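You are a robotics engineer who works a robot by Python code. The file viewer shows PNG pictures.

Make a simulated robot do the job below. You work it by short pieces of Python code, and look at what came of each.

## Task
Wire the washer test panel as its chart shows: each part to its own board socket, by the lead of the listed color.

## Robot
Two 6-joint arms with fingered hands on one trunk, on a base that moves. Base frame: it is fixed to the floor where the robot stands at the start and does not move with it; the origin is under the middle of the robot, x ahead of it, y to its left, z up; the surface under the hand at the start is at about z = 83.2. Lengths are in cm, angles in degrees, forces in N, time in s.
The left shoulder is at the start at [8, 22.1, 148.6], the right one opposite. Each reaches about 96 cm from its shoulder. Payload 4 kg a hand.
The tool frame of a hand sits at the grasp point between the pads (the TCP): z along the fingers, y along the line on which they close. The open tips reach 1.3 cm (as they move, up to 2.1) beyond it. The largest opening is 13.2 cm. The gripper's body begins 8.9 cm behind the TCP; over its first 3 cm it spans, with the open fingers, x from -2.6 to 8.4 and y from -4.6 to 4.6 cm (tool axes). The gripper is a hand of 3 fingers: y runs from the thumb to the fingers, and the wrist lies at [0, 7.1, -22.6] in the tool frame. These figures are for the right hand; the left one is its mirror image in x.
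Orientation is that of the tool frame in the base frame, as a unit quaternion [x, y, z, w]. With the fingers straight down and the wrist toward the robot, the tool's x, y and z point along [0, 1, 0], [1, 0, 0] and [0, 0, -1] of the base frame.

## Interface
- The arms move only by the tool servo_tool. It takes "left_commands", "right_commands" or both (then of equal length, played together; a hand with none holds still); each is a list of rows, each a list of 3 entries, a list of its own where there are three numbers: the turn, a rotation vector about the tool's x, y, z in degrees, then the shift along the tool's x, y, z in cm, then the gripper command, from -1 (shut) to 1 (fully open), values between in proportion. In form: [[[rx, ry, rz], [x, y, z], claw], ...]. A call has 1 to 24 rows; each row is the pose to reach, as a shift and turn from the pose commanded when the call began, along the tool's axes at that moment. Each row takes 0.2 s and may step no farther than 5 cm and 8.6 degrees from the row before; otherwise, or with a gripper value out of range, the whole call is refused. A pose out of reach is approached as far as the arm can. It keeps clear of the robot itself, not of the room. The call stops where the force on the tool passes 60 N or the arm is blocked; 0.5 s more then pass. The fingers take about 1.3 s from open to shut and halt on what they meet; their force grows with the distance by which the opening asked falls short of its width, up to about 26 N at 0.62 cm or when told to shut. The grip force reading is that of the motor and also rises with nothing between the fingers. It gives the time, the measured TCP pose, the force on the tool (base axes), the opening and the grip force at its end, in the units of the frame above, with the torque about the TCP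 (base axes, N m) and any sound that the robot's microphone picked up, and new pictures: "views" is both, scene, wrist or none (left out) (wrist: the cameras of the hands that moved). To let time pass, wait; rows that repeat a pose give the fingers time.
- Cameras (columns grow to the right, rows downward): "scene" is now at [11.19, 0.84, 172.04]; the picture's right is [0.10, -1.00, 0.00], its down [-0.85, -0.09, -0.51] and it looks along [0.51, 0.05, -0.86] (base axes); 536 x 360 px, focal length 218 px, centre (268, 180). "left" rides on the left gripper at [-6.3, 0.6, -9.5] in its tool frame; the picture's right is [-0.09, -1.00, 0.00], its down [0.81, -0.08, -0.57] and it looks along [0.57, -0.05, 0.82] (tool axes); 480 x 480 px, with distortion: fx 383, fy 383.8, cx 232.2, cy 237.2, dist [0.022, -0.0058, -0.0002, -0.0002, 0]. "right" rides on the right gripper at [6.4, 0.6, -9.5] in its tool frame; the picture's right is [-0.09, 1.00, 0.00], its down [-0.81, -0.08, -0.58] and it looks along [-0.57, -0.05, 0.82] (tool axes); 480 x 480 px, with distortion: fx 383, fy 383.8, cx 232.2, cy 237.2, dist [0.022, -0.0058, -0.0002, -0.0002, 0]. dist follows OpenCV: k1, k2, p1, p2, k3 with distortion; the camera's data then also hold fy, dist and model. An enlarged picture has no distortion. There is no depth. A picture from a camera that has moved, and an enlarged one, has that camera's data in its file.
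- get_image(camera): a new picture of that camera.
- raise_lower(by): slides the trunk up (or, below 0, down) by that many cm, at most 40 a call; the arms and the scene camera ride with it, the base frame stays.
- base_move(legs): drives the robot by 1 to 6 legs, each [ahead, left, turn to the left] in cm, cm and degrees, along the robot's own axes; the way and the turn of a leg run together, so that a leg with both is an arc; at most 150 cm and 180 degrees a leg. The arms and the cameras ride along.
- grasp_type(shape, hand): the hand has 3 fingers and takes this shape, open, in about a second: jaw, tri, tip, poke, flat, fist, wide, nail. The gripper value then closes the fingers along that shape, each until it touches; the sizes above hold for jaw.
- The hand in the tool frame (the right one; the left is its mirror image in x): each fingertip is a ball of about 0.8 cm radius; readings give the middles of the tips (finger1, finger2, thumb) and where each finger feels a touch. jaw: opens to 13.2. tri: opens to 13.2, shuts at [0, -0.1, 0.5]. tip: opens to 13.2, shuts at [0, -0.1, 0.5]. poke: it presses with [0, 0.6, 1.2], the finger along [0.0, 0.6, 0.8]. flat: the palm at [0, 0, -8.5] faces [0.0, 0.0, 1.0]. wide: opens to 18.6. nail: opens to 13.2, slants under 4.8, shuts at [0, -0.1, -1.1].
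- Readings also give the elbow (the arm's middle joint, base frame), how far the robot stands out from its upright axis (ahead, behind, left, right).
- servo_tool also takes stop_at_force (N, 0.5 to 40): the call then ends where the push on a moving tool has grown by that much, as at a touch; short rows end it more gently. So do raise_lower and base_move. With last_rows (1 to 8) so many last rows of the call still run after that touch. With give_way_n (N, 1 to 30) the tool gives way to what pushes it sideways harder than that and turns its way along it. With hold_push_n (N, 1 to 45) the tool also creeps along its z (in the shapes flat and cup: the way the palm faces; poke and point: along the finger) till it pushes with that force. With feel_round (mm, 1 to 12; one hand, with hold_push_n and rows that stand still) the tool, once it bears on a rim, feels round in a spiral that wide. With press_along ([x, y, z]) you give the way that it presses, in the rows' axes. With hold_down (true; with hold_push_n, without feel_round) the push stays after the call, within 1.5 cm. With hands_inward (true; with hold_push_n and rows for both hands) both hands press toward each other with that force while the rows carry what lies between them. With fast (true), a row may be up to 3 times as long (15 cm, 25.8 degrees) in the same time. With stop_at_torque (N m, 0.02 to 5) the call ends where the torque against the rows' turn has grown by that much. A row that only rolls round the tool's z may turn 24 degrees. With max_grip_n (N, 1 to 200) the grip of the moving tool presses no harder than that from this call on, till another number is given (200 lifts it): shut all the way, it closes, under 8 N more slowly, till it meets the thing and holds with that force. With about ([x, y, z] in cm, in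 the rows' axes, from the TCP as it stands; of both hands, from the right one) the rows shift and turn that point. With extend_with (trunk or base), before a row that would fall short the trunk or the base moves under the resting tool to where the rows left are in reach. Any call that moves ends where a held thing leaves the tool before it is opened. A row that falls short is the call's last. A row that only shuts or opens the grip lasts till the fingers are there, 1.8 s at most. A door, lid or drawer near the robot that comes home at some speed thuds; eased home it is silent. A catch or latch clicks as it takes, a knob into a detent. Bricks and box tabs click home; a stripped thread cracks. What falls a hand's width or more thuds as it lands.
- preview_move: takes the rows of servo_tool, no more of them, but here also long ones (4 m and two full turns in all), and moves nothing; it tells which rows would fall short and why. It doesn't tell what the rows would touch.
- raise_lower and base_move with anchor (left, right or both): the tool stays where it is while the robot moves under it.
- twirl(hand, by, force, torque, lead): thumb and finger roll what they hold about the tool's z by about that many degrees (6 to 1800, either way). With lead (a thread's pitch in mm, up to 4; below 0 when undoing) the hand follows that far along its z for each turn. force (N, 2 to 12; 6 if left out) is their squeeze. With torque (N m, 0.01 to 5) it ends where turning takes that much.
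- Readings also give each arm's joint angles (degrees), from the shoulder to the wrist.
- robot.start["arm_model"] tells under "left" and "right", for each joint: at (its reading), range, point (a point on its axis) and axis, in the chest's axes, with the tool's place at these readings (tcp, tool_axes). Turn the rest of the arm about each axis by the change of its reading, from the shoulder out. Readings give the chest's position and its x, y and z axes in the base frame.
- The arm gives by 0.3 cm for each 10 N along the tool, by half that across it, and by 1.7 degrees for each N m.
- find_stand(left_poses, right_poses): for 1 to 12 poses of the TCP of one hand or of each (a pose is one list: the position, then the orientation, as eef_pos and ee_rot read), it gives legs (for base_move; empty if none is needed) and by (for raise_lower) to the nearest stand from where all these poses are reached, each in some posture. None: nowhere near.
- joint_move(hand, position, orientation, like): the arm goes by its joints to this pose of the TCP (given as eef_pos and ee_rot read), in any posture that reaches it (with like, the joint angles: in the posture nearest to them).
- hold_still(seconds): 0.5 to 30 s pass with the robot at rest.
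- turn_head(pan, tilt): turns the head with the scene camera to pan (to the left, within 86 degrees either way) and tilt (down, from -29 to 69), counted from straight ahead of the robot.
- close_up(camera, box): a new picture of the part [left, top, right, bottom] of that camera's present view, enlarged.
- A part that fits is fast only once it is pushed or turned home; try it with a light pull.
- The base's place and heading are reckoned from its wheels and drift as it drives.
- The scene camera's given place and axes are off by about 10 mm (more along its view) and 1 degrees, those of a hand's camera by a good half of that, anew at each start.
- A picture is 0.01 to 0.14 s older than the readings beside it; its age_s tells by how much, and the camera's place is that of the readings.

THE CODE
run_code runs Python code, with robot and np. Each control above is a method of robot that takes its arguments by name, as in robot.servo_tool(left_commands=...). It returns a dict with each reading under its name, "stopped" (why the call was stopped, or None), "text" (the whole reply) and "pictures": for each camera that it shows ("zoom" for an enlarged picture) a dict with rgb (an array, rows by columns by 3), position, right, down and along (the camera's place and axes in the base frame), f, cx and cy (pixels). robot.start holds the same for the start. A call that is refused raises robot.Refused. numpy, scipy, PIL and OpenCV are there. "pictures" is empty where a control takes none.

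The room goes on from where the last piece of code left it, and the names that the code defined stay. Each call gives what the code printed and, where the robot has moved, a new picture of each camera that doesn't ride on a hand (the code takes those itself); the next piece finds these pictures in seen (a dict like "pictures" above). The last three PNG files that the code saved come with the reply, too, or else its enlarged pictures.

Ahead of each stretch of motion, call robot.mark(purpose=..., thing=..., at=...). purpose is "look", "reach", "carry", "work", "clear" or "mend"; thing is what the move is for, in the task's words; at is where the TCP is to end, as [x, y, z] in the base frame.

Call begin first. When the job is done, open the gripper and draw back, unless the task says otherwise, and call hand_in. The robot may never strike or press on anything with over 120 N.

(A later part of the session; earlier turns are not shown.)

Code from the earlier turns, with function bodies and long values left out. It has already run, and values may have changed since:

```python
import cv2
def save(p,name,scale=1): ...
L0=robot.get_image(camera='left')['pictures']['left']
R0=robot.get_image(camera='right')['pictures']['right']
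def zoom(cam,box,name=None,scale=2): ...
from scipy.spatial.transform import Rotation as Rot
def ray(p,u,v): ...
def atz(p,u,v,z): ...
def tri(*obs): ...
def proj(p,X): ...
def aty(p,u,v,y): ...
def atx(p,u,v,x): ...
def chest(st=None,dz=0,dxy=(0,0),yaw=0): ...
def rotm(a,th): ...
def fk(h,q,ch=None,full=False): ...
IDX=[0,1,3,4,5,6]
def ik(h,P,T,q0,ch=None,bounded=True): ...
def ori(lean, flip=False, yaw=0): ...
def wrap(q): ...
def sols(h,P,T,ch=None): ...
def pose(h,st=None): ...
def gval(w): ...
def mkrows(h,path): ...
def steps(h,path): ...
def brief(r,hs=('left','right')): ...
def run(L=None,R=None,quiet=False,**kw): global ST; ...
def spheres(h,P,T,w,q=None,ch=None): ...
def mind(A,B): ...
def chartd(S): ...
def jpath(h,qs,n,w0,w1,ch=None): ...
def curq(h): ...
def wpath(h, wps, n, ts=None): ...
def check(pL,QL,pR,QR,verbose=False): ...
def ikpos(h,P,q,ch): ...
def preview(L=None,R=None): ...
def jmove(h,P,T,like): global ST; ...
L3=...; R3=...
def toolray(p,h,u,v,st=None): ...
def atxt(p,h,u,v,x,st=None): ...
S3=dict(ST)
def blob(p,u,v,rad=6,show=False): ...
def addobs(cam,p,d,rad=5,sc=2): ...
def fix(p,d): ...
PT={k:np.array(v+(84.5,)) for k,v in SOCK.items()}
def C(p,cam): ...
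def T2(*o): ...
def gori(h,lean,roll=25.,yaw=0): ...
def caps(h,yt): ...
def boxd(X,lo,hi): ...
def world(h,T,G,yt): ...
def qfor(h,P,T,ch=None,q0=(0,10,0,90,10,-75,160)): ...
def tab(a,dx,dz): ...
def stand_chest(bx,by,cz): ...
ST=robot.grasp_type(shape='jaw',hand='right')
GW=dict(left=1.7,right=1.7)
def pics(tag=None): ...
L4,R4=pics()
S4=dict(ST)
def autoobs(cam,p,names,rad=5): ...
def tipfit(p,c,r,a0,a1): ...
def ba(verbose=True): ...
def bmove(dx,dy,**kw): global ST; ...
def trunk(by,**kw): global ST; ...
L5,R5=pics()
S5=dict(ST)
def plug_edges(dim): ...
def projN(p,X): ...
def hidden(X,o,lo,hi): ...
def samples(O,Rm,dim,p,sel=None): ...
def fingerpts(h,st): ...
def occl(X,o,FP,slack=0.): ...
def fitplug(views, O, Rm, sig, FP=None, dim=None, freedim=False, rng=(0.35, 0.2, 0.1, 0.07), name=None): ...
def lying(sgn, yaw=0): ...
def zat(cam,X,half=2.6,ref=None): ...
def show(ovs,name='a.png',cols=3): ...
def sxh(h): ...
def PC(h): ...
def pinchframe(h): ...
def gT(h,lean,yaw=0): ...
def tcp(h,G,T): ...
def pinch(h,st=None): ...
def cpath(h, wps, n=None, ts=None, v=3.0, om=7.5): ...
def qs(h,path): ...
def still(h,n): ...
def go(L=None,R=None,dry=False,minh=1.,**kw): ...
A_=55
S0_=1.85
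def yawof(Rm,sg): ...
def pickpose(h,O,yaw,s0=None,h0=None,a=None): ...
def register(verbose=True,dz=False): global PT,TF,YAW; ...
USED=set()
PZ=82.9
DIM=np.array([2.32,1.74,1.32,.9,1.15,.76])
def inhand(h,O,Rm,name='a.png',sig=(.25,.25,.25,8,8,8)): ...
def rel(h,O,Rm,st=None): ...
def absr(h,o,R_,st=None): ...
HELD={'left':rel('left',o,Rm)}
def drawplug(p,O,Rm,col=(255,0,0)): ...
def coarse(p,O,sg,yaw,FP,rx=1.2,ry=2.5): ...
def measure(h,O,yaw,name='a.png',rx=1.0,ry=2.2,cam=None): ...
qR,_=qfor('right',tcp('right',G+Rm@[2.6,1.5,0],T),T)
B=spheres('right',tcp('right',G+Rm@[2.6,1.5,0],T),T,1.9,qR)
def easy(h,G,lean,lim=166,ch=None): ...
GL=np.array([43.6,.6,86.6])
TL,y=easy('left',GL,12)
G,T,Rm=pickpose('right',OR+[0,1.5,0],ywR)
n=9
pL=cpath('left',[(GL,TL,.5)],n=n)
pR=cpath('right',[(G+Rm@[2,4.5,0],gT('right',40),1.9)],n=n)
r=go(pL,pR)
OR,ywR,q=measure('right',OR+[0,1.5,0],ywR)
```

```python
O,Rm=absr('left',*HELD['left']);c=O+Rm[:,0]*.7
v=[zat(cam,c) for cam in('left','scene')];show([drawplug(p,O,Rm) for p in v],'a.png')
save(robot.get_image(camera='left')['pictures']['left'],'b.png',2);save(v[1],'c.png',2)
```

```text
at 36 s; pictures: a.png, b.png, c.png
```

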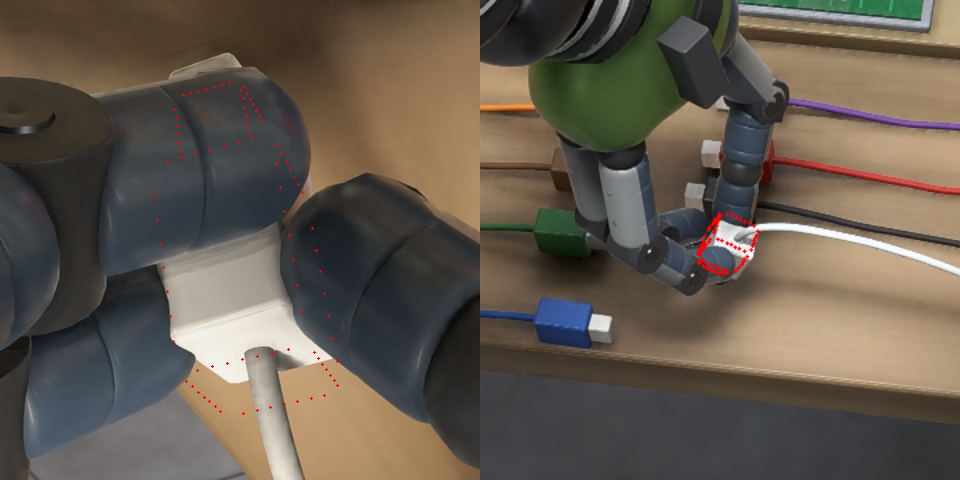

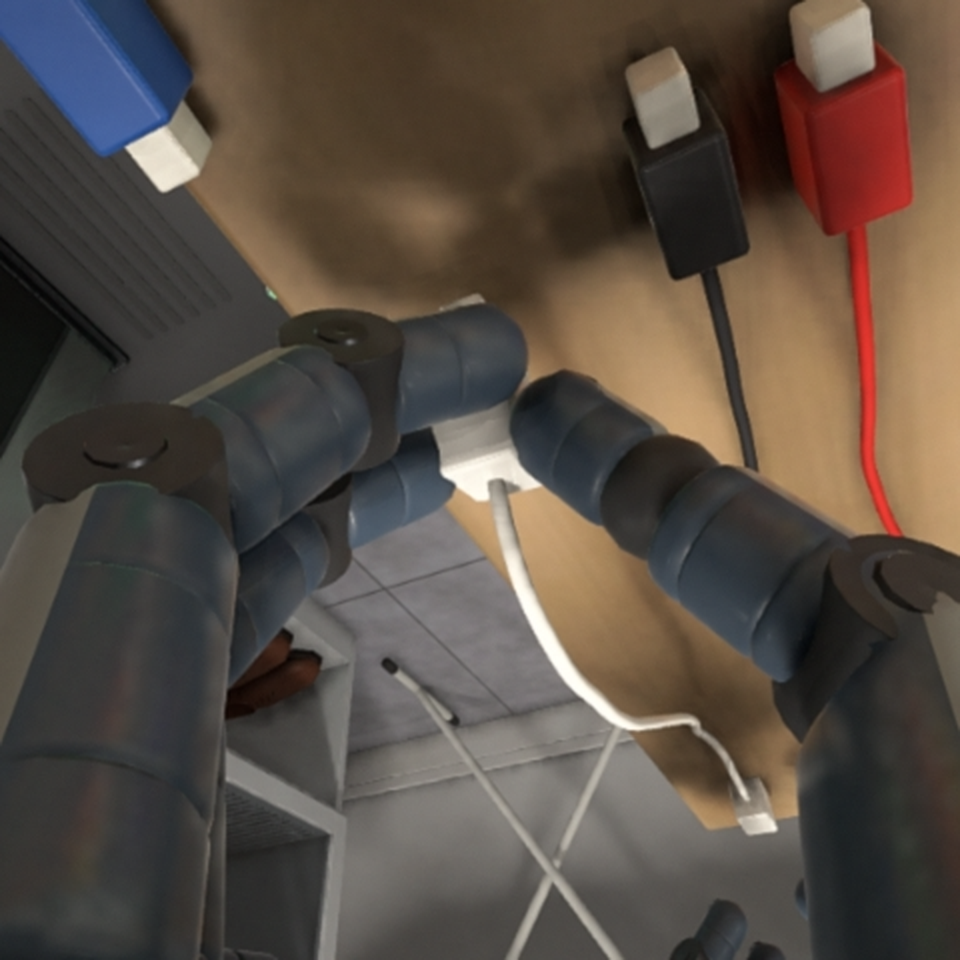

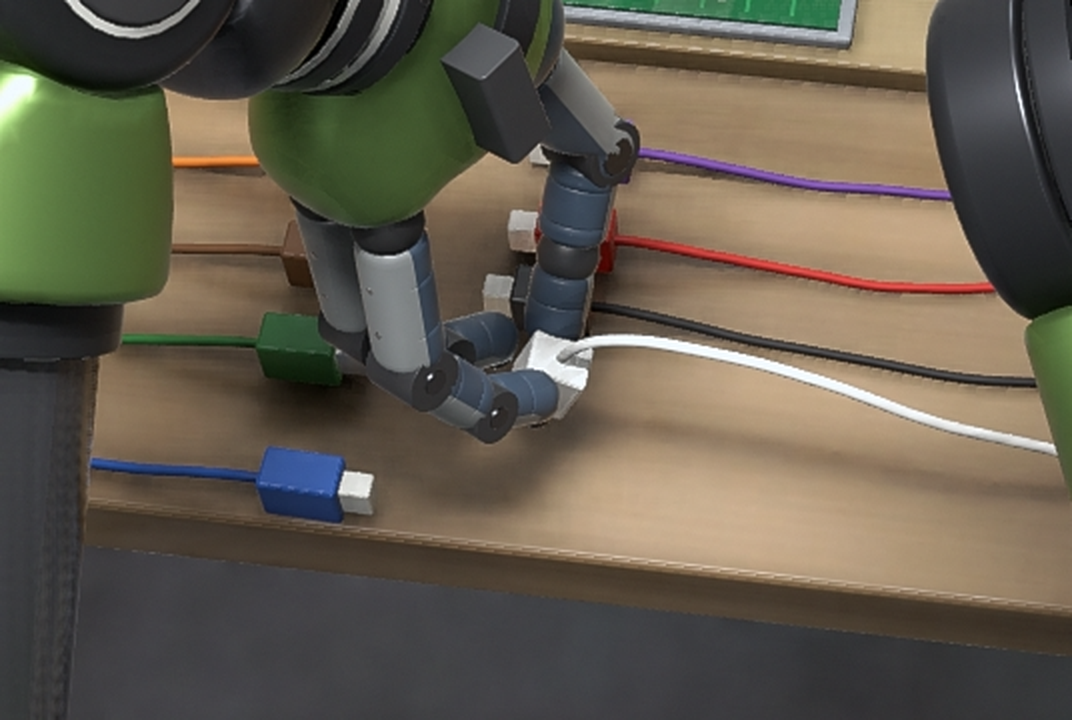

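```python
def camtool(h,p,st):
    P,T=pose(h,st);A=np.array([p['right'],p['down'],p['along']]).T;return T.T@(p['position']-P),T.T@A
for h,l in(('left',[(L0,robot.start),(L3,S3),(L4,S4),(L5,S5)]),('right',[(R0,robot.start),(R3,S3),(R4,S4),(R5,S5)])):
    print(h,[camtool(h,p,s)[0] for p,s in l],camtool(h,robot.get_image(camera=h)['pictures'][h],ST)[0])
def orth(M): u,_,vt=np.linalg.svd(M);return u@vt
CT={h:(np.mean([camtool(h,p,s)[0] for p,s in l],0),orth(np.mean([camtool(h,p,s)[1] for p,s in l],0))) for h,l in(('left',[(L0,robot.start),(L5,S5)]),('right',[(R0,robot.start),(R5,S5)]))}
def fresh(verbose=False):
    global ST;ST=dict(ST)
    for h in('left','right'):
        p=robot.get_image(camera=h)['pictures'][h];A=orth(np.array([p['right'],p['down'],p['along']]).T);T=A@CT[h][1].T;P=p['position']-T@CT[h][0]
        P0,T0_=pose(h)
        if verbose: print(h,'settled by',P-P0,np.degrees(Rot.from_matrix(T@T0_.T).as_rotvec()))
        ST[h+'_eef_pos']=P.tolist();ST[h+'_ee_rot']=Rot.from_matrix(T).as_quat().tolist()
fresh(True)
G,T,Rm=pickpose('right',OR,ywR)
pR=cpath('right',[(G+Rm@[1.6,.9,0],T,1.9),(G,T,1.9)],n=7,ts=[.6,1]);go(R=pR,dry=True,minh=0)
```

```text
left [array([-6.4 ,  0.6 , -9.43]), array([-6.54,  0.7 , -9.38]), array([-6.29,  0.53, -9.47]), array([-6.33,  0.75, -9.38])] [-6.52  0.64 -9.3 ]
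right [array([ 6.39,  0.56, -9.57]), array([ 6.16,  0.87, -9.38]), array([ 6.4 ,  0.62, -9.51]), array([ 6.26,  0.64, -9.66])] [ 6.35  0.59 -9.46]
left settled by [ 0.11  0.06 -0.12] [-0.17 -0.03  0.06]
right settled by [ 0.04 -0.14 -0.11] [-0.13 -0.12 -0.01]
n=7 hands 4.9 chart 32.7 span 28.1-30.0 | right step [1.  5.5] J4 103..111 J6>-99 J7<161
at 36 s; pictures: none, as the robot has not moved
```

```python
CT={'left':(np.array([-6.32,.58,-9.48]),CT['left'][1]),'right':(np.array([6.39,.6,-9.52]),CT['right'][1])}
fresh(True)
robot.mark(purpose='reach',thing='white lead, right plug',at=tcp('right',G,T).tolist())
pR=cpath('right',[(G+Rm@[1.6,.9,0],T,1.9),(G,T,1.9)],n=7,ts=[.6,1]);r=go(R=pR,stop_at_force=5);fresh(True)
OR2,ywR2,q=measure('right',OR,ywR,ry=0)
print(pinch('right'),G,r['right_fingertips'])
save(robot.get_image(camera='right')['pictures']['right'],'b.png',2)
```

```text
left settled by [-0.06  0.07 -0.08] [ 0.  0. -0.]
right settled by [-0.02  0.11  0.04] [-0. -0.  0.]
n=7 hands 5.0 chart 32.7 span 28.0-30.0 | right step [1.1 5.5] J4 103..111 J6>-99 J7<161 
t 39.2 stopped: None
  right [43.29, -28.82, 84.28] F [-0.5, 0.2, -0.1] w 1.97 gf 0.1 q [-31.2, 7.9, 0.0, 104.8, -46.1, -94.1, 160.4]
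  > left_touch: [-, [1.01, 0.66, 0.46], [0.34, -0.52, 0.36]]
  > right joints allow a turn about the tool's z of: [10.0, -50.0]
left settled by [ 0.04  0.14 -0.2 ] [-0.17 -0.04  0.06]
right settled by [-0.05  0.01 -0.11] [-0.14 -0.01 -0.04]
right plug [ 42.94 -30.64  82.9 ] yaw -0.9 [ 0.91 79.  ]
[ 42.99 -28.86  83.46] [ 43.08 -28.76  83.3 ] [[1.18, 1.68, 0.43], [-1.14, 1.65, 0.44], [-0.03, -1.78, 0.39]]
at 39 s; pictures: scene, a.png, b.png
```

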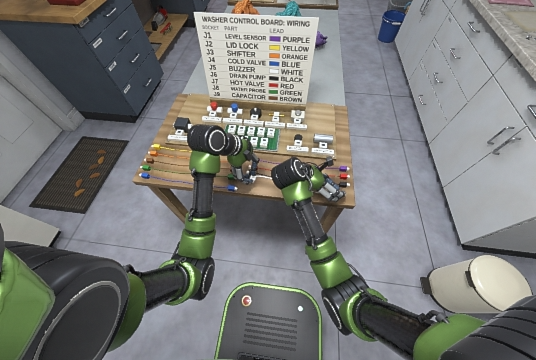

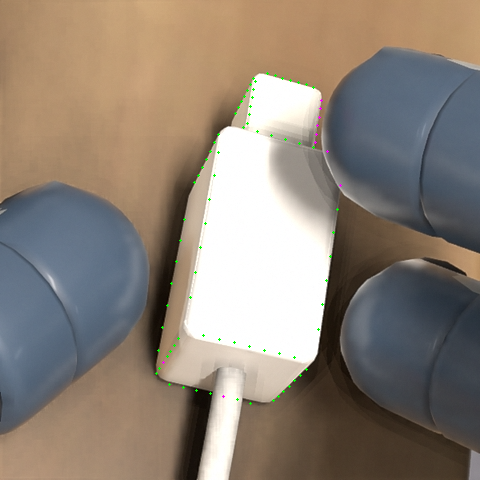

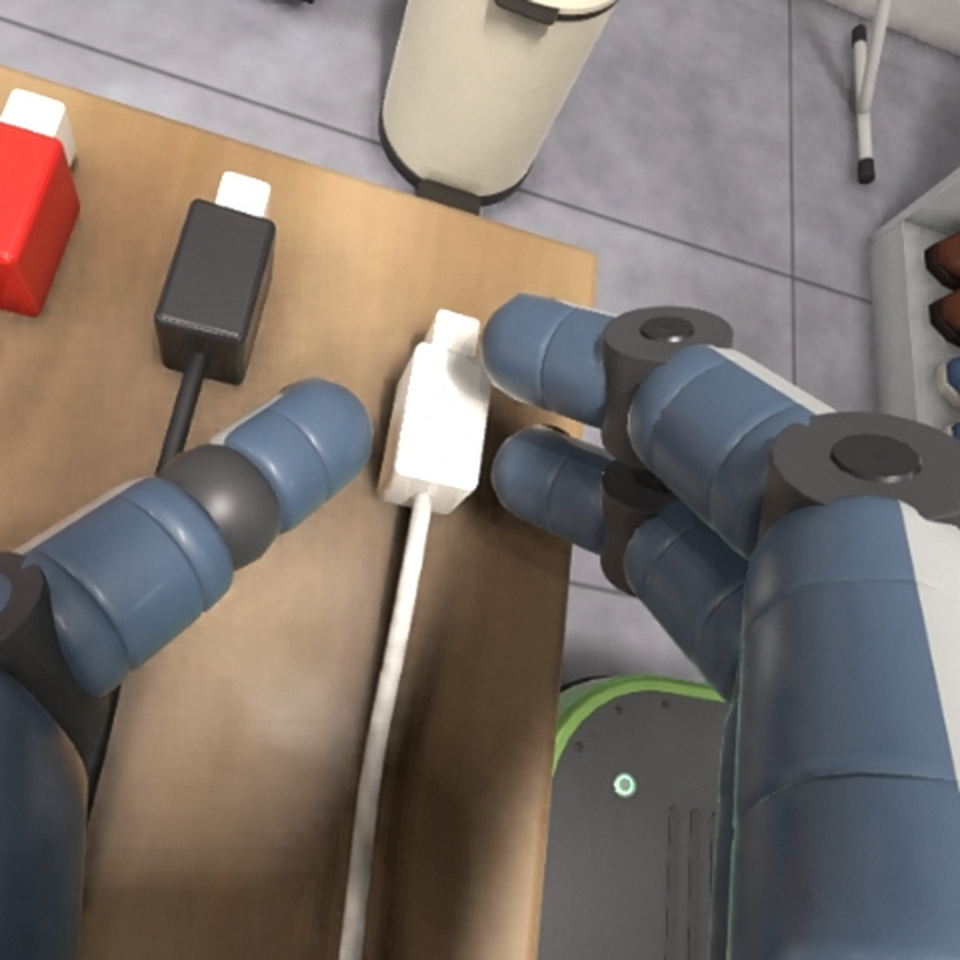

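```python
def PC(h): return np.array([-.6*sxh(h),.1,.4])
def pinchframe(h):
    n=np.array([-1.2*sxh(h),2.33,.2]);n/=np.linalg.norm(n);z=np.array([0,0,1.]);z=z-n*(z@n);z/=np.linalg.norm(z);return np.c_[np.cross(n,z),n,z]
H0_=.35
G,T,Rm=pickpose('right',OR2,ywR2);P=tcp('right',G,T);print(P-pose('right')[0])
r=go(R=[(P,T,gval(1.6)),(P,T,gval(1.0)),(P,T,gval(.5)),(P,T,gval(.5)),(P,T,gval(.5))],max_grip_n=16);fresh()
print(pinch('right'),G,r['right_fingertips'])
HELD['right']=rel('right',OR2,Rm)
O,Rm=absr('right',*HELD['right']);c=O+Rm[:,0]*.7
show([drawplug(zat(cam,c),O,Rm) for cam in('right','left','scene')])
```

```text
[ 0.13  0.04 -0.31]
t 40.8 stopped: None
  right [43.5, -28.7, 83.92] F [0.8, 0.0, -0.3] w 0.96 gf 16.0 q [-30.3, 9.2, 0.0, 103.5, -43.6, -95.9, 158.2]
  > left_mean force: [0.21, 0.12, -0.22]
  > left_touch: [-, [0.9, 0.69, 0.55], [0.35, -0.55, 0.38]]
  > right_mean force: [0.01, 0.04, -0.06]
  > right_touch: [-, [-0.83, 0.98, 0.38], [-0.29, -0.21, 0.21]]
  > right joints allow a turn about the tool's z of: [10.0, -40.0]
[ 43.24 -28.73  83.42] [ 42.97 -28.79  83.25] [[1.15, 0.19, 0.1], [-1.21, 1.42, 0.51], [0.01, -0.92, 0.24]]
at 41 s; pictures: scene, a.png
```

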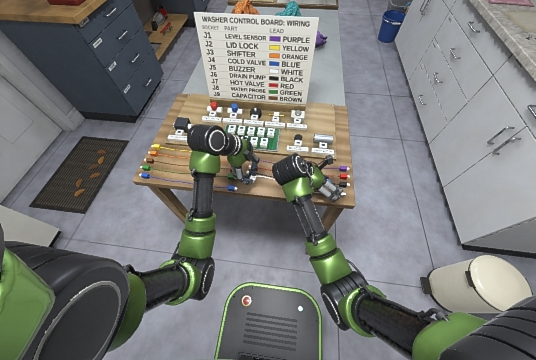

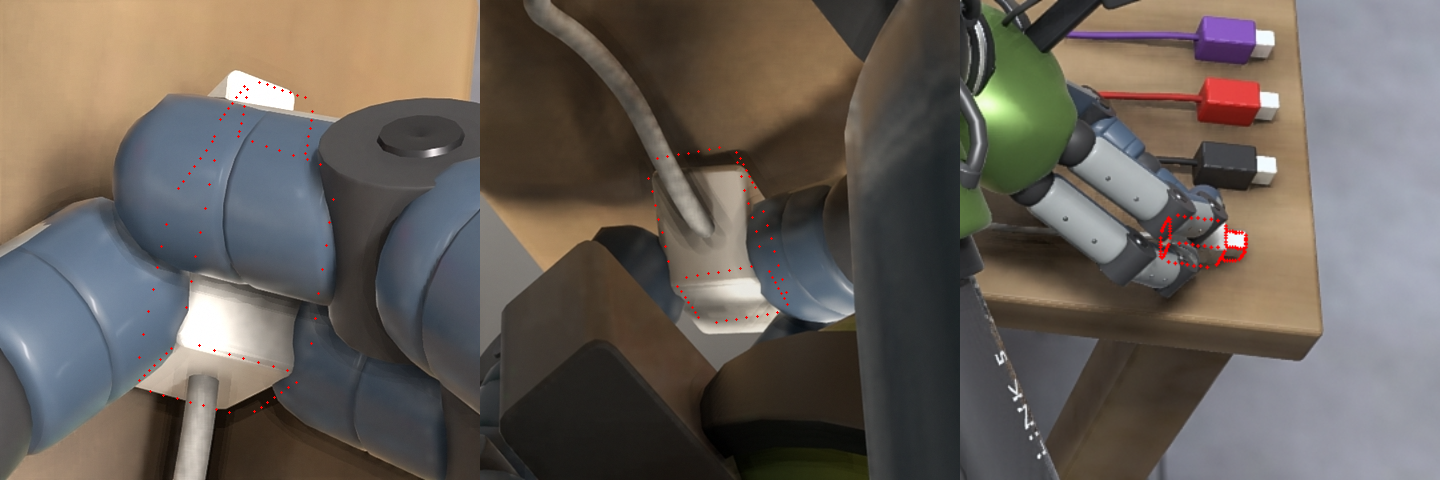

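```python
def inspose(h,n,up,yaw=None):
    yaw=YAW if yaw is None else yaw
    sg=1 if h=='left' else -1;T=gT(h,sg*(90-A_),yaw);return PT[n]+[0,sg*H0_,S0_+up],T
for h,n in(('left','J5'),('right','buzz')):
    for up in(0,3,8):
        G,T=inspose(h,n,up);print(h,up,np.round(qfor(h,tcp(h,G,T),T)[0]))
GLi,TLi=inspose('left','J5',3.0);GRi,TRi=inspose('right','buzz',4.5)
n=22
a=np.array([47,1,93.]);b=np.array([60,1,95.])
pL=cpath('left',[(a,easy('left',a,22)[0],.5),(b,easy('left',b,33)[0],.5),(GLi,TLi,.5)],n=n,ts=[.36,.7,1])
a=np.array([45.5,-24.5,92.]);b=np.array([56,-20,95.])
pR=cpath('right',[(a,easy('right',a,5)[0],.5),(b,easy('right',b,-30)[0],.5),(GRi,TRi,.5)],n=n,ts=[.36,.7,1])
go(pL,pR,dry=True)
```

```text
left 0 [  2.  40.   0.  63.  51. -69. 158.]
left 3 [  2.  41.   0.  67.  50. -72. 161.]
left 8 [  2.  43.   0.  71.  48. -76. 167.]
right 0 [ -2.  31.   0.  79.  47. -70. 167.]
right 3 [ -2.  32.   0.  82.  45. -73. 170.]
right 8 [ -2.  35.   0.  86.  44. -78. 175.]
n=22 hands 8.4 chart 11.0 span 13.9-29.6 | left step [2.1 2.5] J4 67..120 J6>-102 J7<166 | right step [1.9 7. ] J4 83..122 J6>-106 J7<171 NOT OK
Traceback (most recent call last):
  File "code40", line 14, in <module>
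    go(pL,pR,dry=True)
    ~~^^^^^^^^^^^^^^^^
  File "code28", line 40, in go
    if not ok: raise RuntimeError('path refused')
               ^^^^^^^^^^^^^^^^^^^^^^^^^^^^^^^^^^
RuntimeError: path refused
at 41 s; pictures: none, as the robot has not moved
```

```python
robot.mark(purpose='carry',thing='white lead',at=tcp('left',GLi,TLi).tolist())
trunk(4);fresh()
n=20
a=np.array([48,1,94.5]);b=np.array([60,0.5,95.])
pL=cpath('left',[(a,easy('left',a,22)[0],.5),(b,easy('left',b,33)[0],.5),(GLi,TLi,.5)],n=n,ts=[.33,.7,1])
a=np.array([46.5,-24.5,93.5]);b=np.array([56,-20,95.])
pR=cpath('right',[(a,easy('right',a,10)[0],.5),(b,easy('right',b,-27)[0],.5),(GRi,TRi,.5)],n=n,ts=[.33,.7,1])
r=go(pL,pR);fresh();print(r['left_fingertips'],r['right_fingertips'])
Lp,Rp=pics();save(Lp,'a.png',2);save(Rp,'b.png',2)
save(zat('scene',np.array([64,-8,88.]),half=16),'c.png',2)
```

```text
chest [-5.66, -11.43, 130.45] None
n=20 hands 8.6 chart 11.0 span 13.9-29.5 | left step [1.9 2.1] J4 62..120 J6>-97 J7<166 | right step [1.6 7.5] J4 80..118 J6>-103 J7<168 
t 46.5 stopped: None
  left [67.06, -2.51, 90.42] F [-0.1, 0.5, -0.1] w 0.67 gf 8.5 q [2.4, 38.1, 0.0, 65.6, 51.1, -69.6, 157.8]
  right [62.12, -15.22, 91.88] F [0.7, 0.3, 0.1] w 0.66 gf 6.7 q [-2.3, 30.1, 0.0, 81.8, 46.0, -71.4, 168.3]
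  > left_touch: [-, [0.89, 0.65, 0.52], [0.3, -0.61, 0.46]]
  > right_touch: [-, [-0.95, 0.78, 0.52], [-0.36, -0.53, 0.4]]
  > left joints allow a turn about the tool's z of: [60.0, -10.0]
  > right joints allow a turn about the tool's z of: [0.0, -90.0]
[[-1.26, 0.47, 0.3], [1.21, 1.2, 0.47], [0.01, -1.22, 0.4]] [[1.17, 0.36, 0.2], [-1.17, 1.34, 0.51], [-0.02, -1.1, 0.35]]
at 47 s; pictures: scene, a.png, b.png, c.png
```

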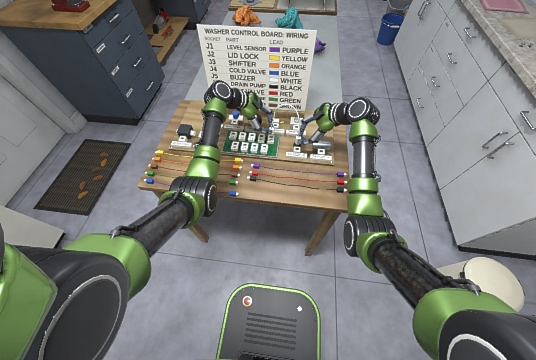

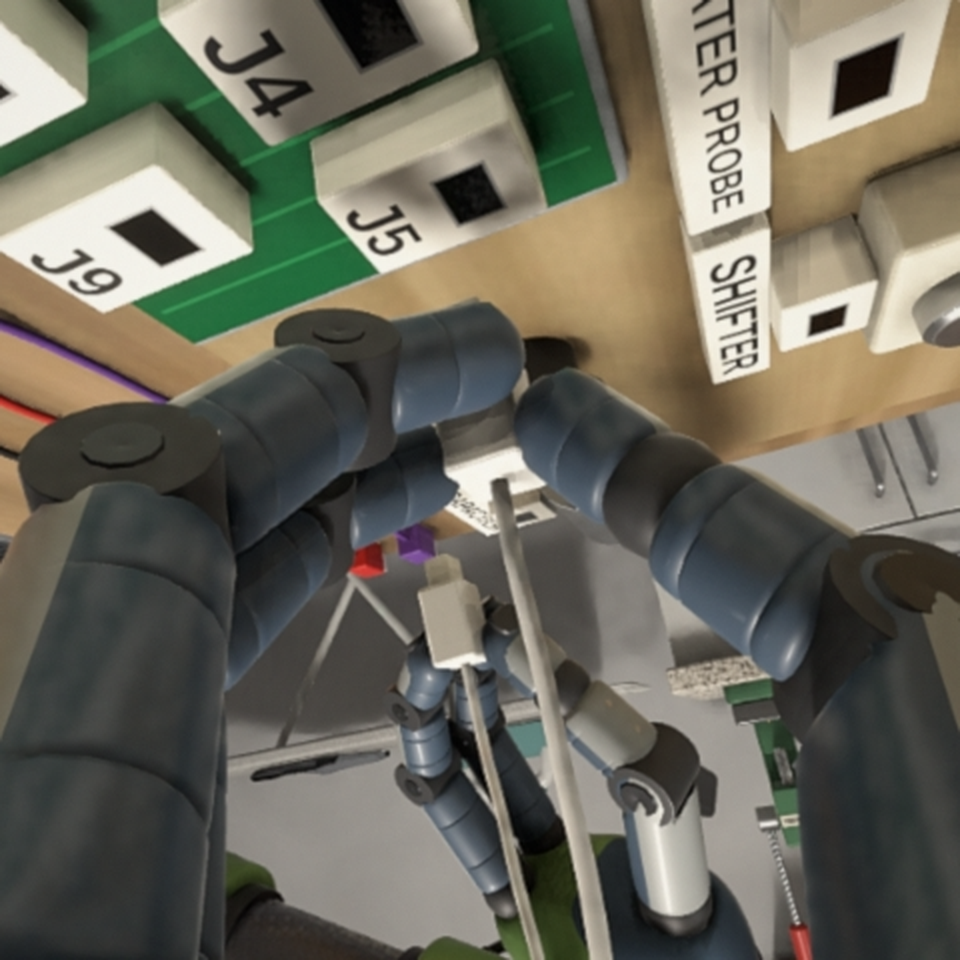

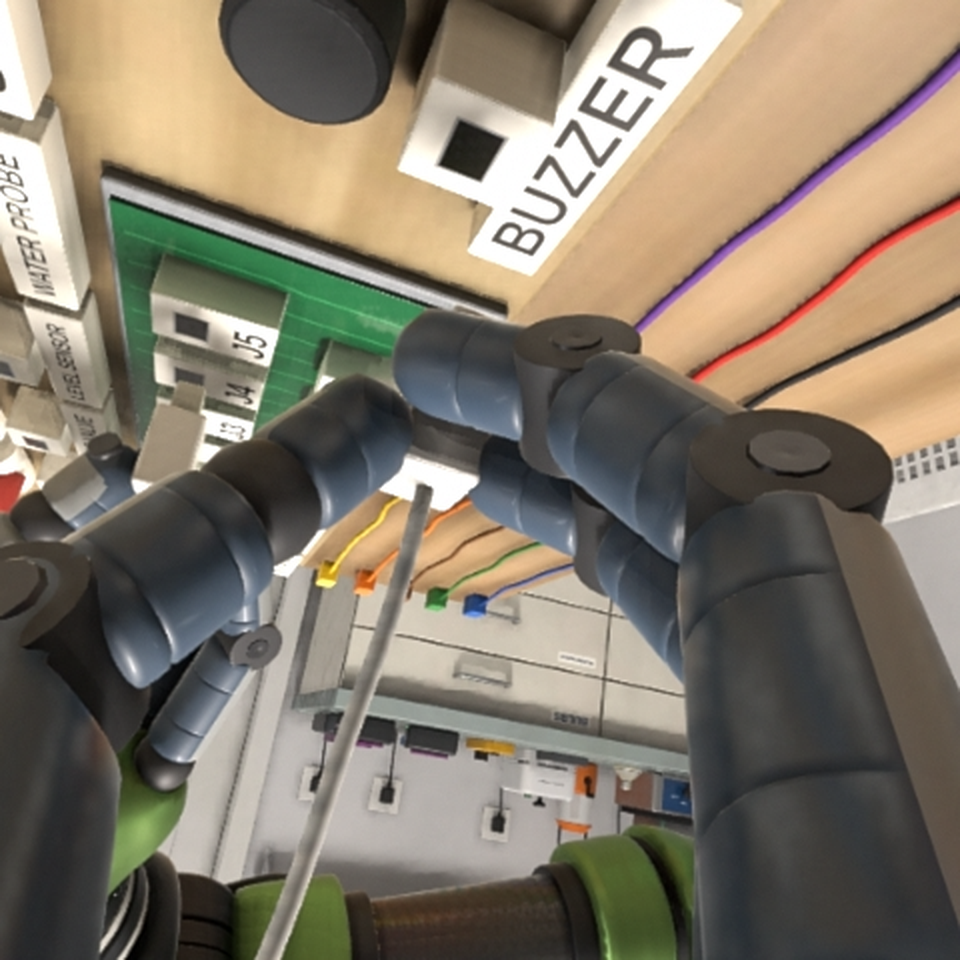

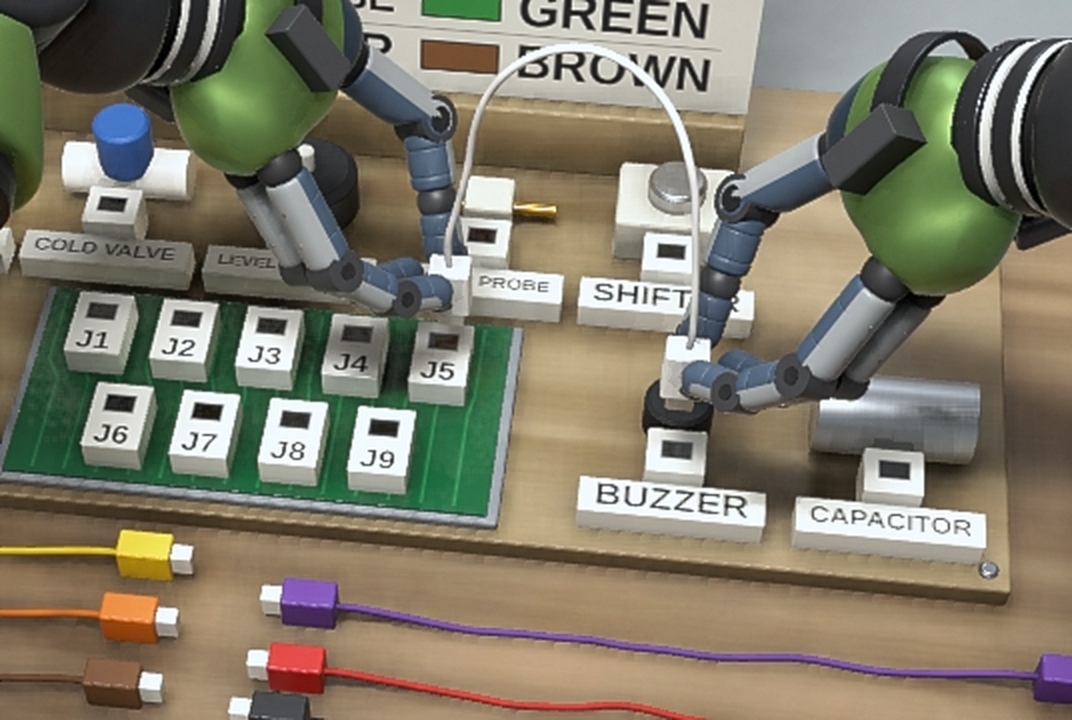

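```python
def hold(h,w,n=3):
    P,T=pose(h);return [(P,T,gval(w))]*n
robot.mark(purpose='carry',thing='white lead',at=tcp('left',*inspose('left','J5',0)).tolist())
r=go(hold('left',.2,2),hold('right',.2,2),max_grip_n=20);fresh();print(r['left_fingertips'],r['right_fingertips'])
def holefind(cam,n,ref=None):
    z=zat(cam,PT[n],half=2.2,ref=ref);uv=proj(z,PT[n]);ppc=z['f']/np.linalg.norm(PT[n]-z['position']);H,W=z['rgb'].shape[:2]
    if not(0<uv[0]<W and 0<uv[1]<H) or (PT[n]-z['position'])@z['along']<0: return None
    cs=np.array([PT[n]+rotm([0,0,1],np.radians(YAW))@[a*.46,b*.645,0] for a,b in((1,1),(1,-1),(-1,-1),(-1,1))]);cu=projN(z,cs);area=cv2.contourArea(cu.astype(np.float32))
    g=np.asarray(z['rgb']).astype(np.float32).mean(2);g=np.log(g+12)
    m=np.zeros((H,W),np.float32);cv2.fillConvexPoly(m,(cu*16).astype(np.int32),1,cv2.LINE_8,4);k=max(3,int(.12*ppc))|1
    big=cv2.dilate(m,np.ones((2*k+1,2*k+1),np.uint8));ring=big-m;ys,xs=np.nonzero(big)
    if m.sum()<.8*area: return None
    t=(ring/ring.sum()-m/m.sum())[ys.min():ys.max()+1,xs.min():xs.max()+1];R_=int(.55*ppc)
    gp=cv2.copyMakeBorder(g,R_,R_,R_,R_,cv2.BORDER_REPLICATE)[ys.min():ys.max()+1+2*R_,xs.min():xs.max()+1+2*R_]
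    cc=cv2.matchTemplate(gp,t,cv2.TM_CCORR_NORMED*0+cv2.TM_CCOEFF_NORMED);i,j=np.unravel_index(cc.argmax(),cc.shape)
    if not(0<i<cc.shape[0]-1 and 0<j<cc.shape[1]-1): return None
    sub=lambda a,b,c:.5*(a-c)/(a-2*b+c)
    d=np.array([j+sub(*cc[i,j-1:j+2])-R_,i+sub(*cc[i-1:i+2,j])-R_])
    o,dr=ray(z,*(uv+d));v=PT[n]-o;shift=v-dr*(v@dr)
    im=np.asarray(z['rgb']).astype('uint8').copy();cv2.polylines(im,[((cu+d)*16).astype(np.int32)],True,(255,0,0),1,cv2.LINE_AA,4)
    return shift,float(cc.max()),im
def locate(h,n,cams=('left','right','scene'),name='a.png',sig=(.25,.25,.25,6,6,6),rng=(.3,.2,.12,.08),fallback=()):
    O,Rm=absr(h,*HELD[h]);c=O+Rm[:,0]*.7;V=[];ims=[];txt=[]
    for cam in cams:
        ref=robot.get_image(camera=cam)['pictures'][cam];z=zat(cam,c,ref=ref);f=None
        for nn in (n,)+tuple(fallback):
            f=holefind(cam,nn,ref)
            if f is not None and f[1]>.72: break
            f=None
        if f is not None: z=dict(z);z['position']=z['position']+f[0];ims.append(f[2]);txt.append(f'{cam}:{nn} {np.round(f[0],2)} {f[1]:.2f}')
        else: ims.append(np.zeros((480,480,3),'uint8'));txt.append(f'{cam}: no hole')
        V.append(z)
        if cam==h and f is not None: O=O+f[0];own=f[0]
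    FP=np.vstack([fingerpts(k,ST) for k in('left','right')])
    o,R_,dm,q,ov=fitplug(V,O,Rm,sig,FP,rng=rng);show(ov+ims,name,cols=len(cams))
    print(' '.join(txt));sg=1 if h=='left' else -1
    want=rotm([0,0,1],np.radians(YAW))@np.c_[[0,0,1],[0,sg,0],np.cross([0,0,1],[0,sg,0])]
    tip=o-R_[:,0]*.9;print(h,n,'tip - hole',tip-PT[n],'tilt',np.degrees(Rot.from_matrix(R_@want.T).as_rotvec()).round(1),'vs expected',o-O,np.round(q,2))
    return o,R_,want
oL,RL,wL=locate('left','J5',name='a.png');oR,RR,wR=locate('right','buzz',name='b.png')
```

```text
t 48.3 stopped: None
  left [67.05, -2.52, 90.41] F [-0.2, -0.4, 0.1] w 0.66 gf 19.8 q [2.4, 38.0, 0.0, 65.7, 51.1, -69.6, 157.8]
  right [62.16, -15.22, 91.89] F [0.0, -0.7, -0.2] w 0.66 gf 20.3 q [-2.3, 30.2, 0.0, 81.7, 46.0, -71.4, 168.3]
  > left_mean force: [-0.06, 0.01, -0.1]
  > left_touch: [-, [0.87, 0.89, 0.38], [0.21, -0.34, 0.3]]
  > right_mean force: [0.19, -0.01, -0.17]
  > right_touch: [-, [-0.84, 0.86, 0.51], [-0.22, -0.38, 0.31]]
  > left joints allow a turn about the tool's z of: [60.0, -10.0]
  > right joints allow a turn about the tool's z of: [0.0, -90.0]
[[-1.18, -0.07, 0.04], [1.18, 1.24, 0.47], [-0.04, -0.88, 0.21]] [[1.13, -0.08, 0.0], [-1.17, 1.34, 0.51], [-0.01, -0.87, 0.12]]
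left:J5 [-0.37 -0.05  0.16] 0.76 right:J5 [-0.38  0.02 -0.05] 0.79 scene:J5 [-0.03 -0.01 -0.02] 0.85
left J5 tip - hole [-0.54 -0.29  2.16] tilt [-1.4 -3.2  4.5] vs expected [-0.07  0.02 -0.12] [  0.79 136.  ]
left: no hole right:buzz [-0.41 -0.08  0.01] 0.75 scene:buzz [-0.02  0.01 -0.02] 0.85
right buzz tip - hole [-0.39  0.09  3.55] tilt [ 0.7 -1.6 -1.8] vs expected [ 0.25 -0.11 -0.01] [  0.78 132.  ]
at 48 s; pictures: scene, a.png, b.png
```

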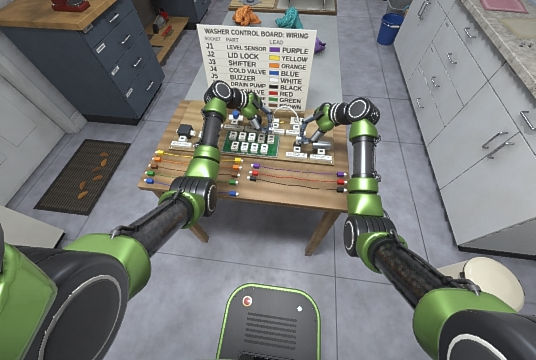

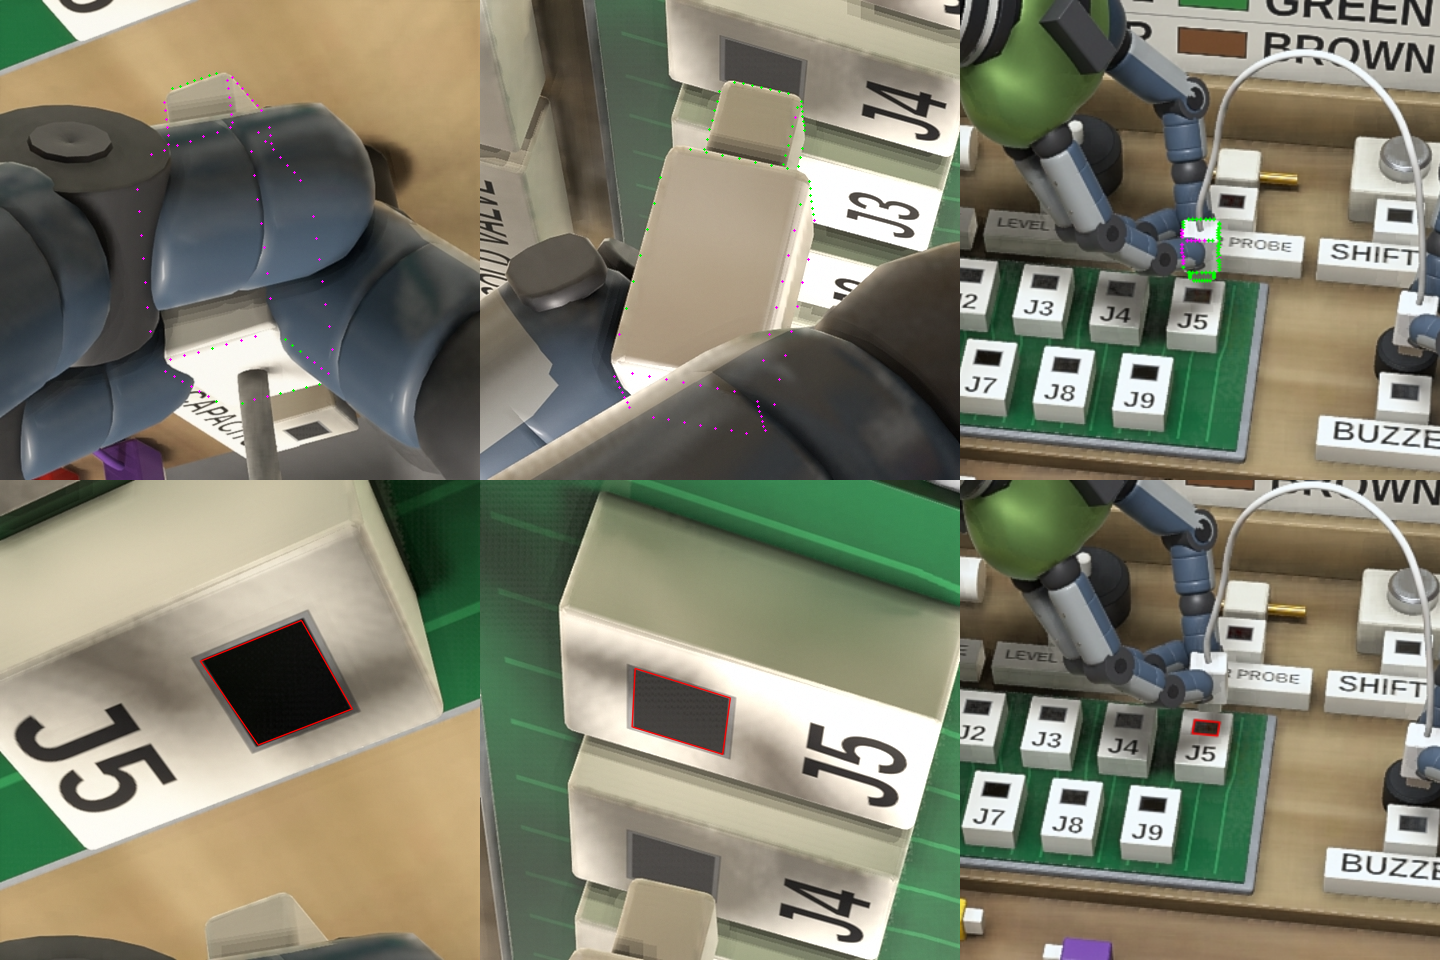

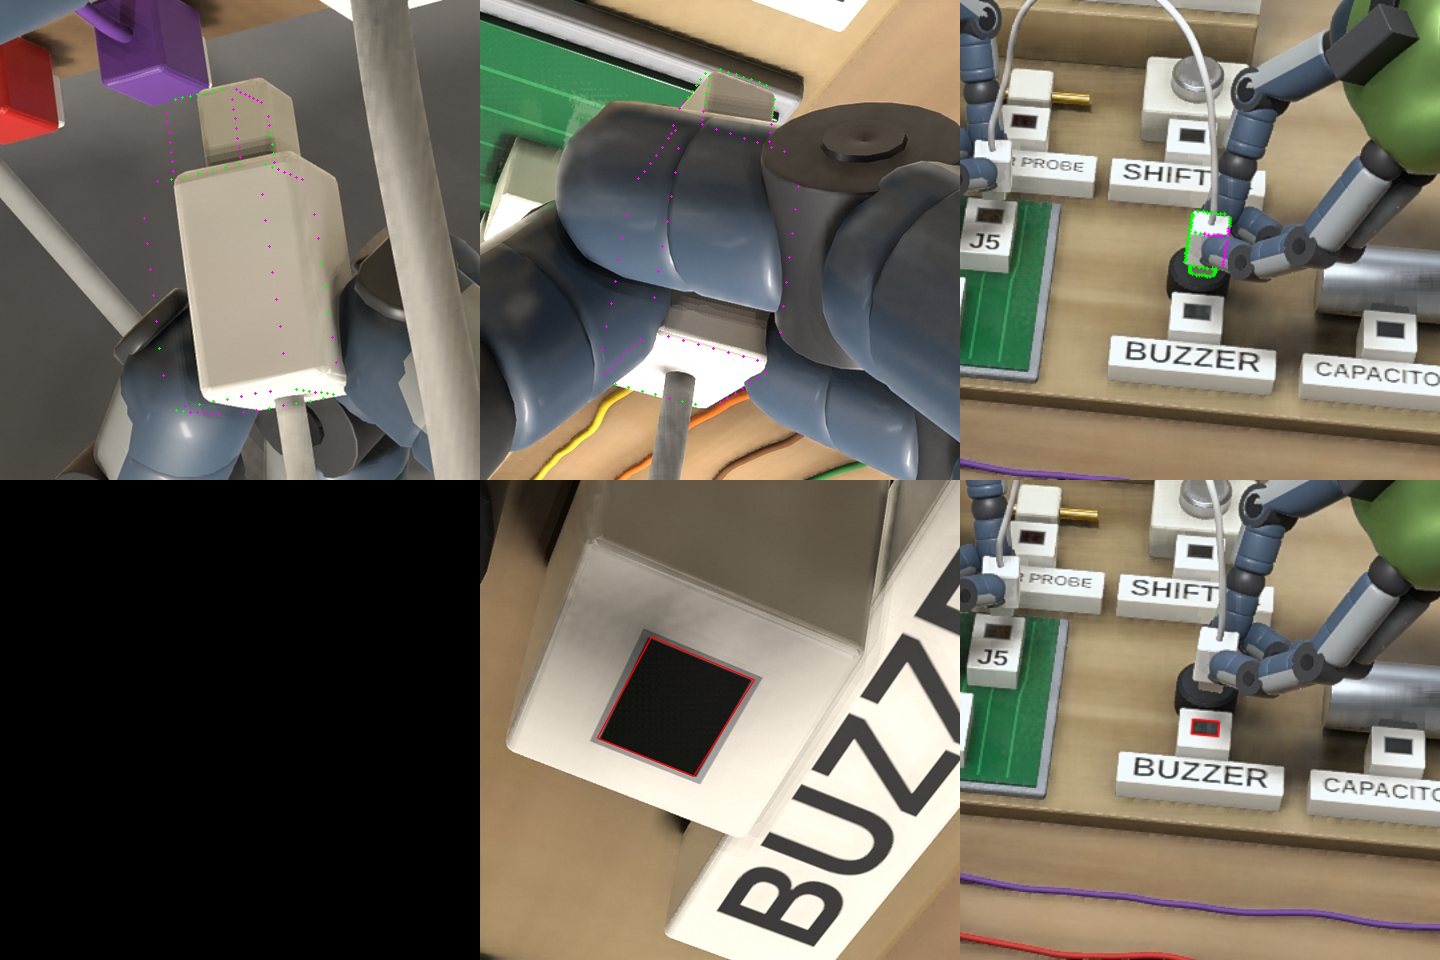

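```python
SH={'left':np.zeros(3),'right':np.zeros(3)}
def locate(h,n,cams=None,name='a.png',sig=(.2,.2,.2,5,5,5),rng=(.25,.15,.1,.07),near=None,update=True):
    other='left' if h=='right' else 'right';cams=cams or (h,other,'scene')
    O,Rm=absr(h,*HELD[h]);V=[];ims=[];txt=[]
    cand=[n]+sorted([k for k in PT if k!=n and k not in USED],key=lambda k:np.linalg.norm(PT[k]-PT[n]))[:4]
    FP=np.vstack([fingerpts(k,ST) for k in('left','right')]);SHc={}
    for cam in cams:
        ref=robot.get_image(camera=cam)['pictures'][cam];f=None;q=C(ref,cam)
        for nn in cand:
            uv=proj(q,PT[nn]);H,W=ref['rgb'].shape[:2]
            if not(12<uv[0]<W-12 and 12<uv[1]<H-12) or (PT[nn]-q['position'])@q['along']<0 or occl(PT[nn][None],q['position'],FP,.35)[0]: continue
            f=holefind(cam,nn,ref)
            if f is not None and f[1]>.68: break
            f=None
        if f is not None: SHc[cam]=f[0];ims.append(f[2]);txt.append(f'{cam}:{nn} {np.round(f[0],2)} {f[1]:.2f}')
        else: SHc[cam]=SH.get(cam,np.zeros(3));ims.append(np.zeros((480,480,3),'uint8'));txt.append(f'{cam}: no hole')
        if cam!='scene': SH[cam]=SHc[cam]
        z=dict(zat(cam,O+Rm[:,0]*.7,ref=ref));z['position']=z['position']+SHc[cam];V.append(z)
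    FP=np.vstack([fingerpts(k,ST)+np.r_[SH[k],0] for k in('left','right')]);O=O+SH[h]
    o,R_,dm,q,ov=fitplug(V,O,Rm,sig,FP,rng=rng);show(ov+ims,name,cols=len(cams))
    print(' '.join(txt));tip=o-R_[:,0]*.9
    print(h,n,'tip - hole',tip-PT[n],'tilt',np.degrees(Rot.from_matrix(R_@want(h).T).as_rotvec()).round(1),'vs expected',o-O,np.round(q,2))
    if update: HELD[h]=rel(h,o-SH[h],R_)
    return o,R_,q
def want(h):
    sg=1 if h=='left' else -1;return rotm([0,0,1],np.radians(YAW))@np.c_[[0,0,1],[0,sg,0],np.cross([0,0,1],[0,sg,0])]
def over(h,n,gap,d=(0,0,0)):
    o,R_=HELD[h];T=want(h)@R_.T;P=PT[n]-SH[h]+[0,0,.9+gap]+np.array(d)-T@o;return P+T@PC(h),T
locate('left','J5');locate('right','buzz',name='b.png')
G,T=over('left','J5',.4)
robot.mark(purpose='carry',thing='white plug to J5',at=tcp('left',G,T).tolist())
r=go(L=cpath('left',[(G,T,GW['left'])],n=4));fresh()
locate('left','J5',name='c.png');
```

```text
left:J5 [-0.37 -0.05  0.16] 0.76 right:J5 [-0.38  0.02 -0.05] 0.78 scene:J5 [-0.03 -0.01 -0.03] 0.85
left J5 tip - hole [-0.54 -0.3   2.15] tilt [-1.7 -2.7  3.9] vs expected [-0.07  0.03 -0.13] [  0.87 148.  ]
right:buzz [-0.41 -0.08  0.01] 0.75 left:cap [-0.29  0.06  0.04] 0.84 scene:buzz [-0.02  0.01 -0.02] 0.85
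right buzz tip - hole [-0.37  0.07  3.54] tilt [ 0.3 -1.4 -4.9] vs expected [ 0.27 -0.12 -0.01] [  0.92 144.  ]
t 49.7 stopped: None
  left [67.98, -2.37, 88.92] F [0.0, 0.1, -0.3] w 0.65 gf 19.5 q [2.1, 43.4, 0.0, 54.7, 51.5, -70.8, 152.8]
  > left_touch: [-, [0.88, 0.71, 0.44], [0.29, -0.39, 0.27]]
  > right_touch: [-, [-0.88, 0.92, 0.56], [-0.09, -0.39, 0.29]]
  > left joints allow a turn about the tool's z of: [40.0, -10.0]
left:J4 [-0.41  0.03  0.18] 0.70 right:J5 [-0.38  0.02 -0.04] 0.74 scene:J4 [-0.02 -0.01 -0.02] 0.82
left J5 tip - hole [ 0.02 -0.05  0.6 ] tilt [0.7 0.2 0.3] vs expected [-0.04 -0.05 -0.07] [  0.79 164.  ]
at 50 s; pictures: scene, a.png, b.png, c.png
```

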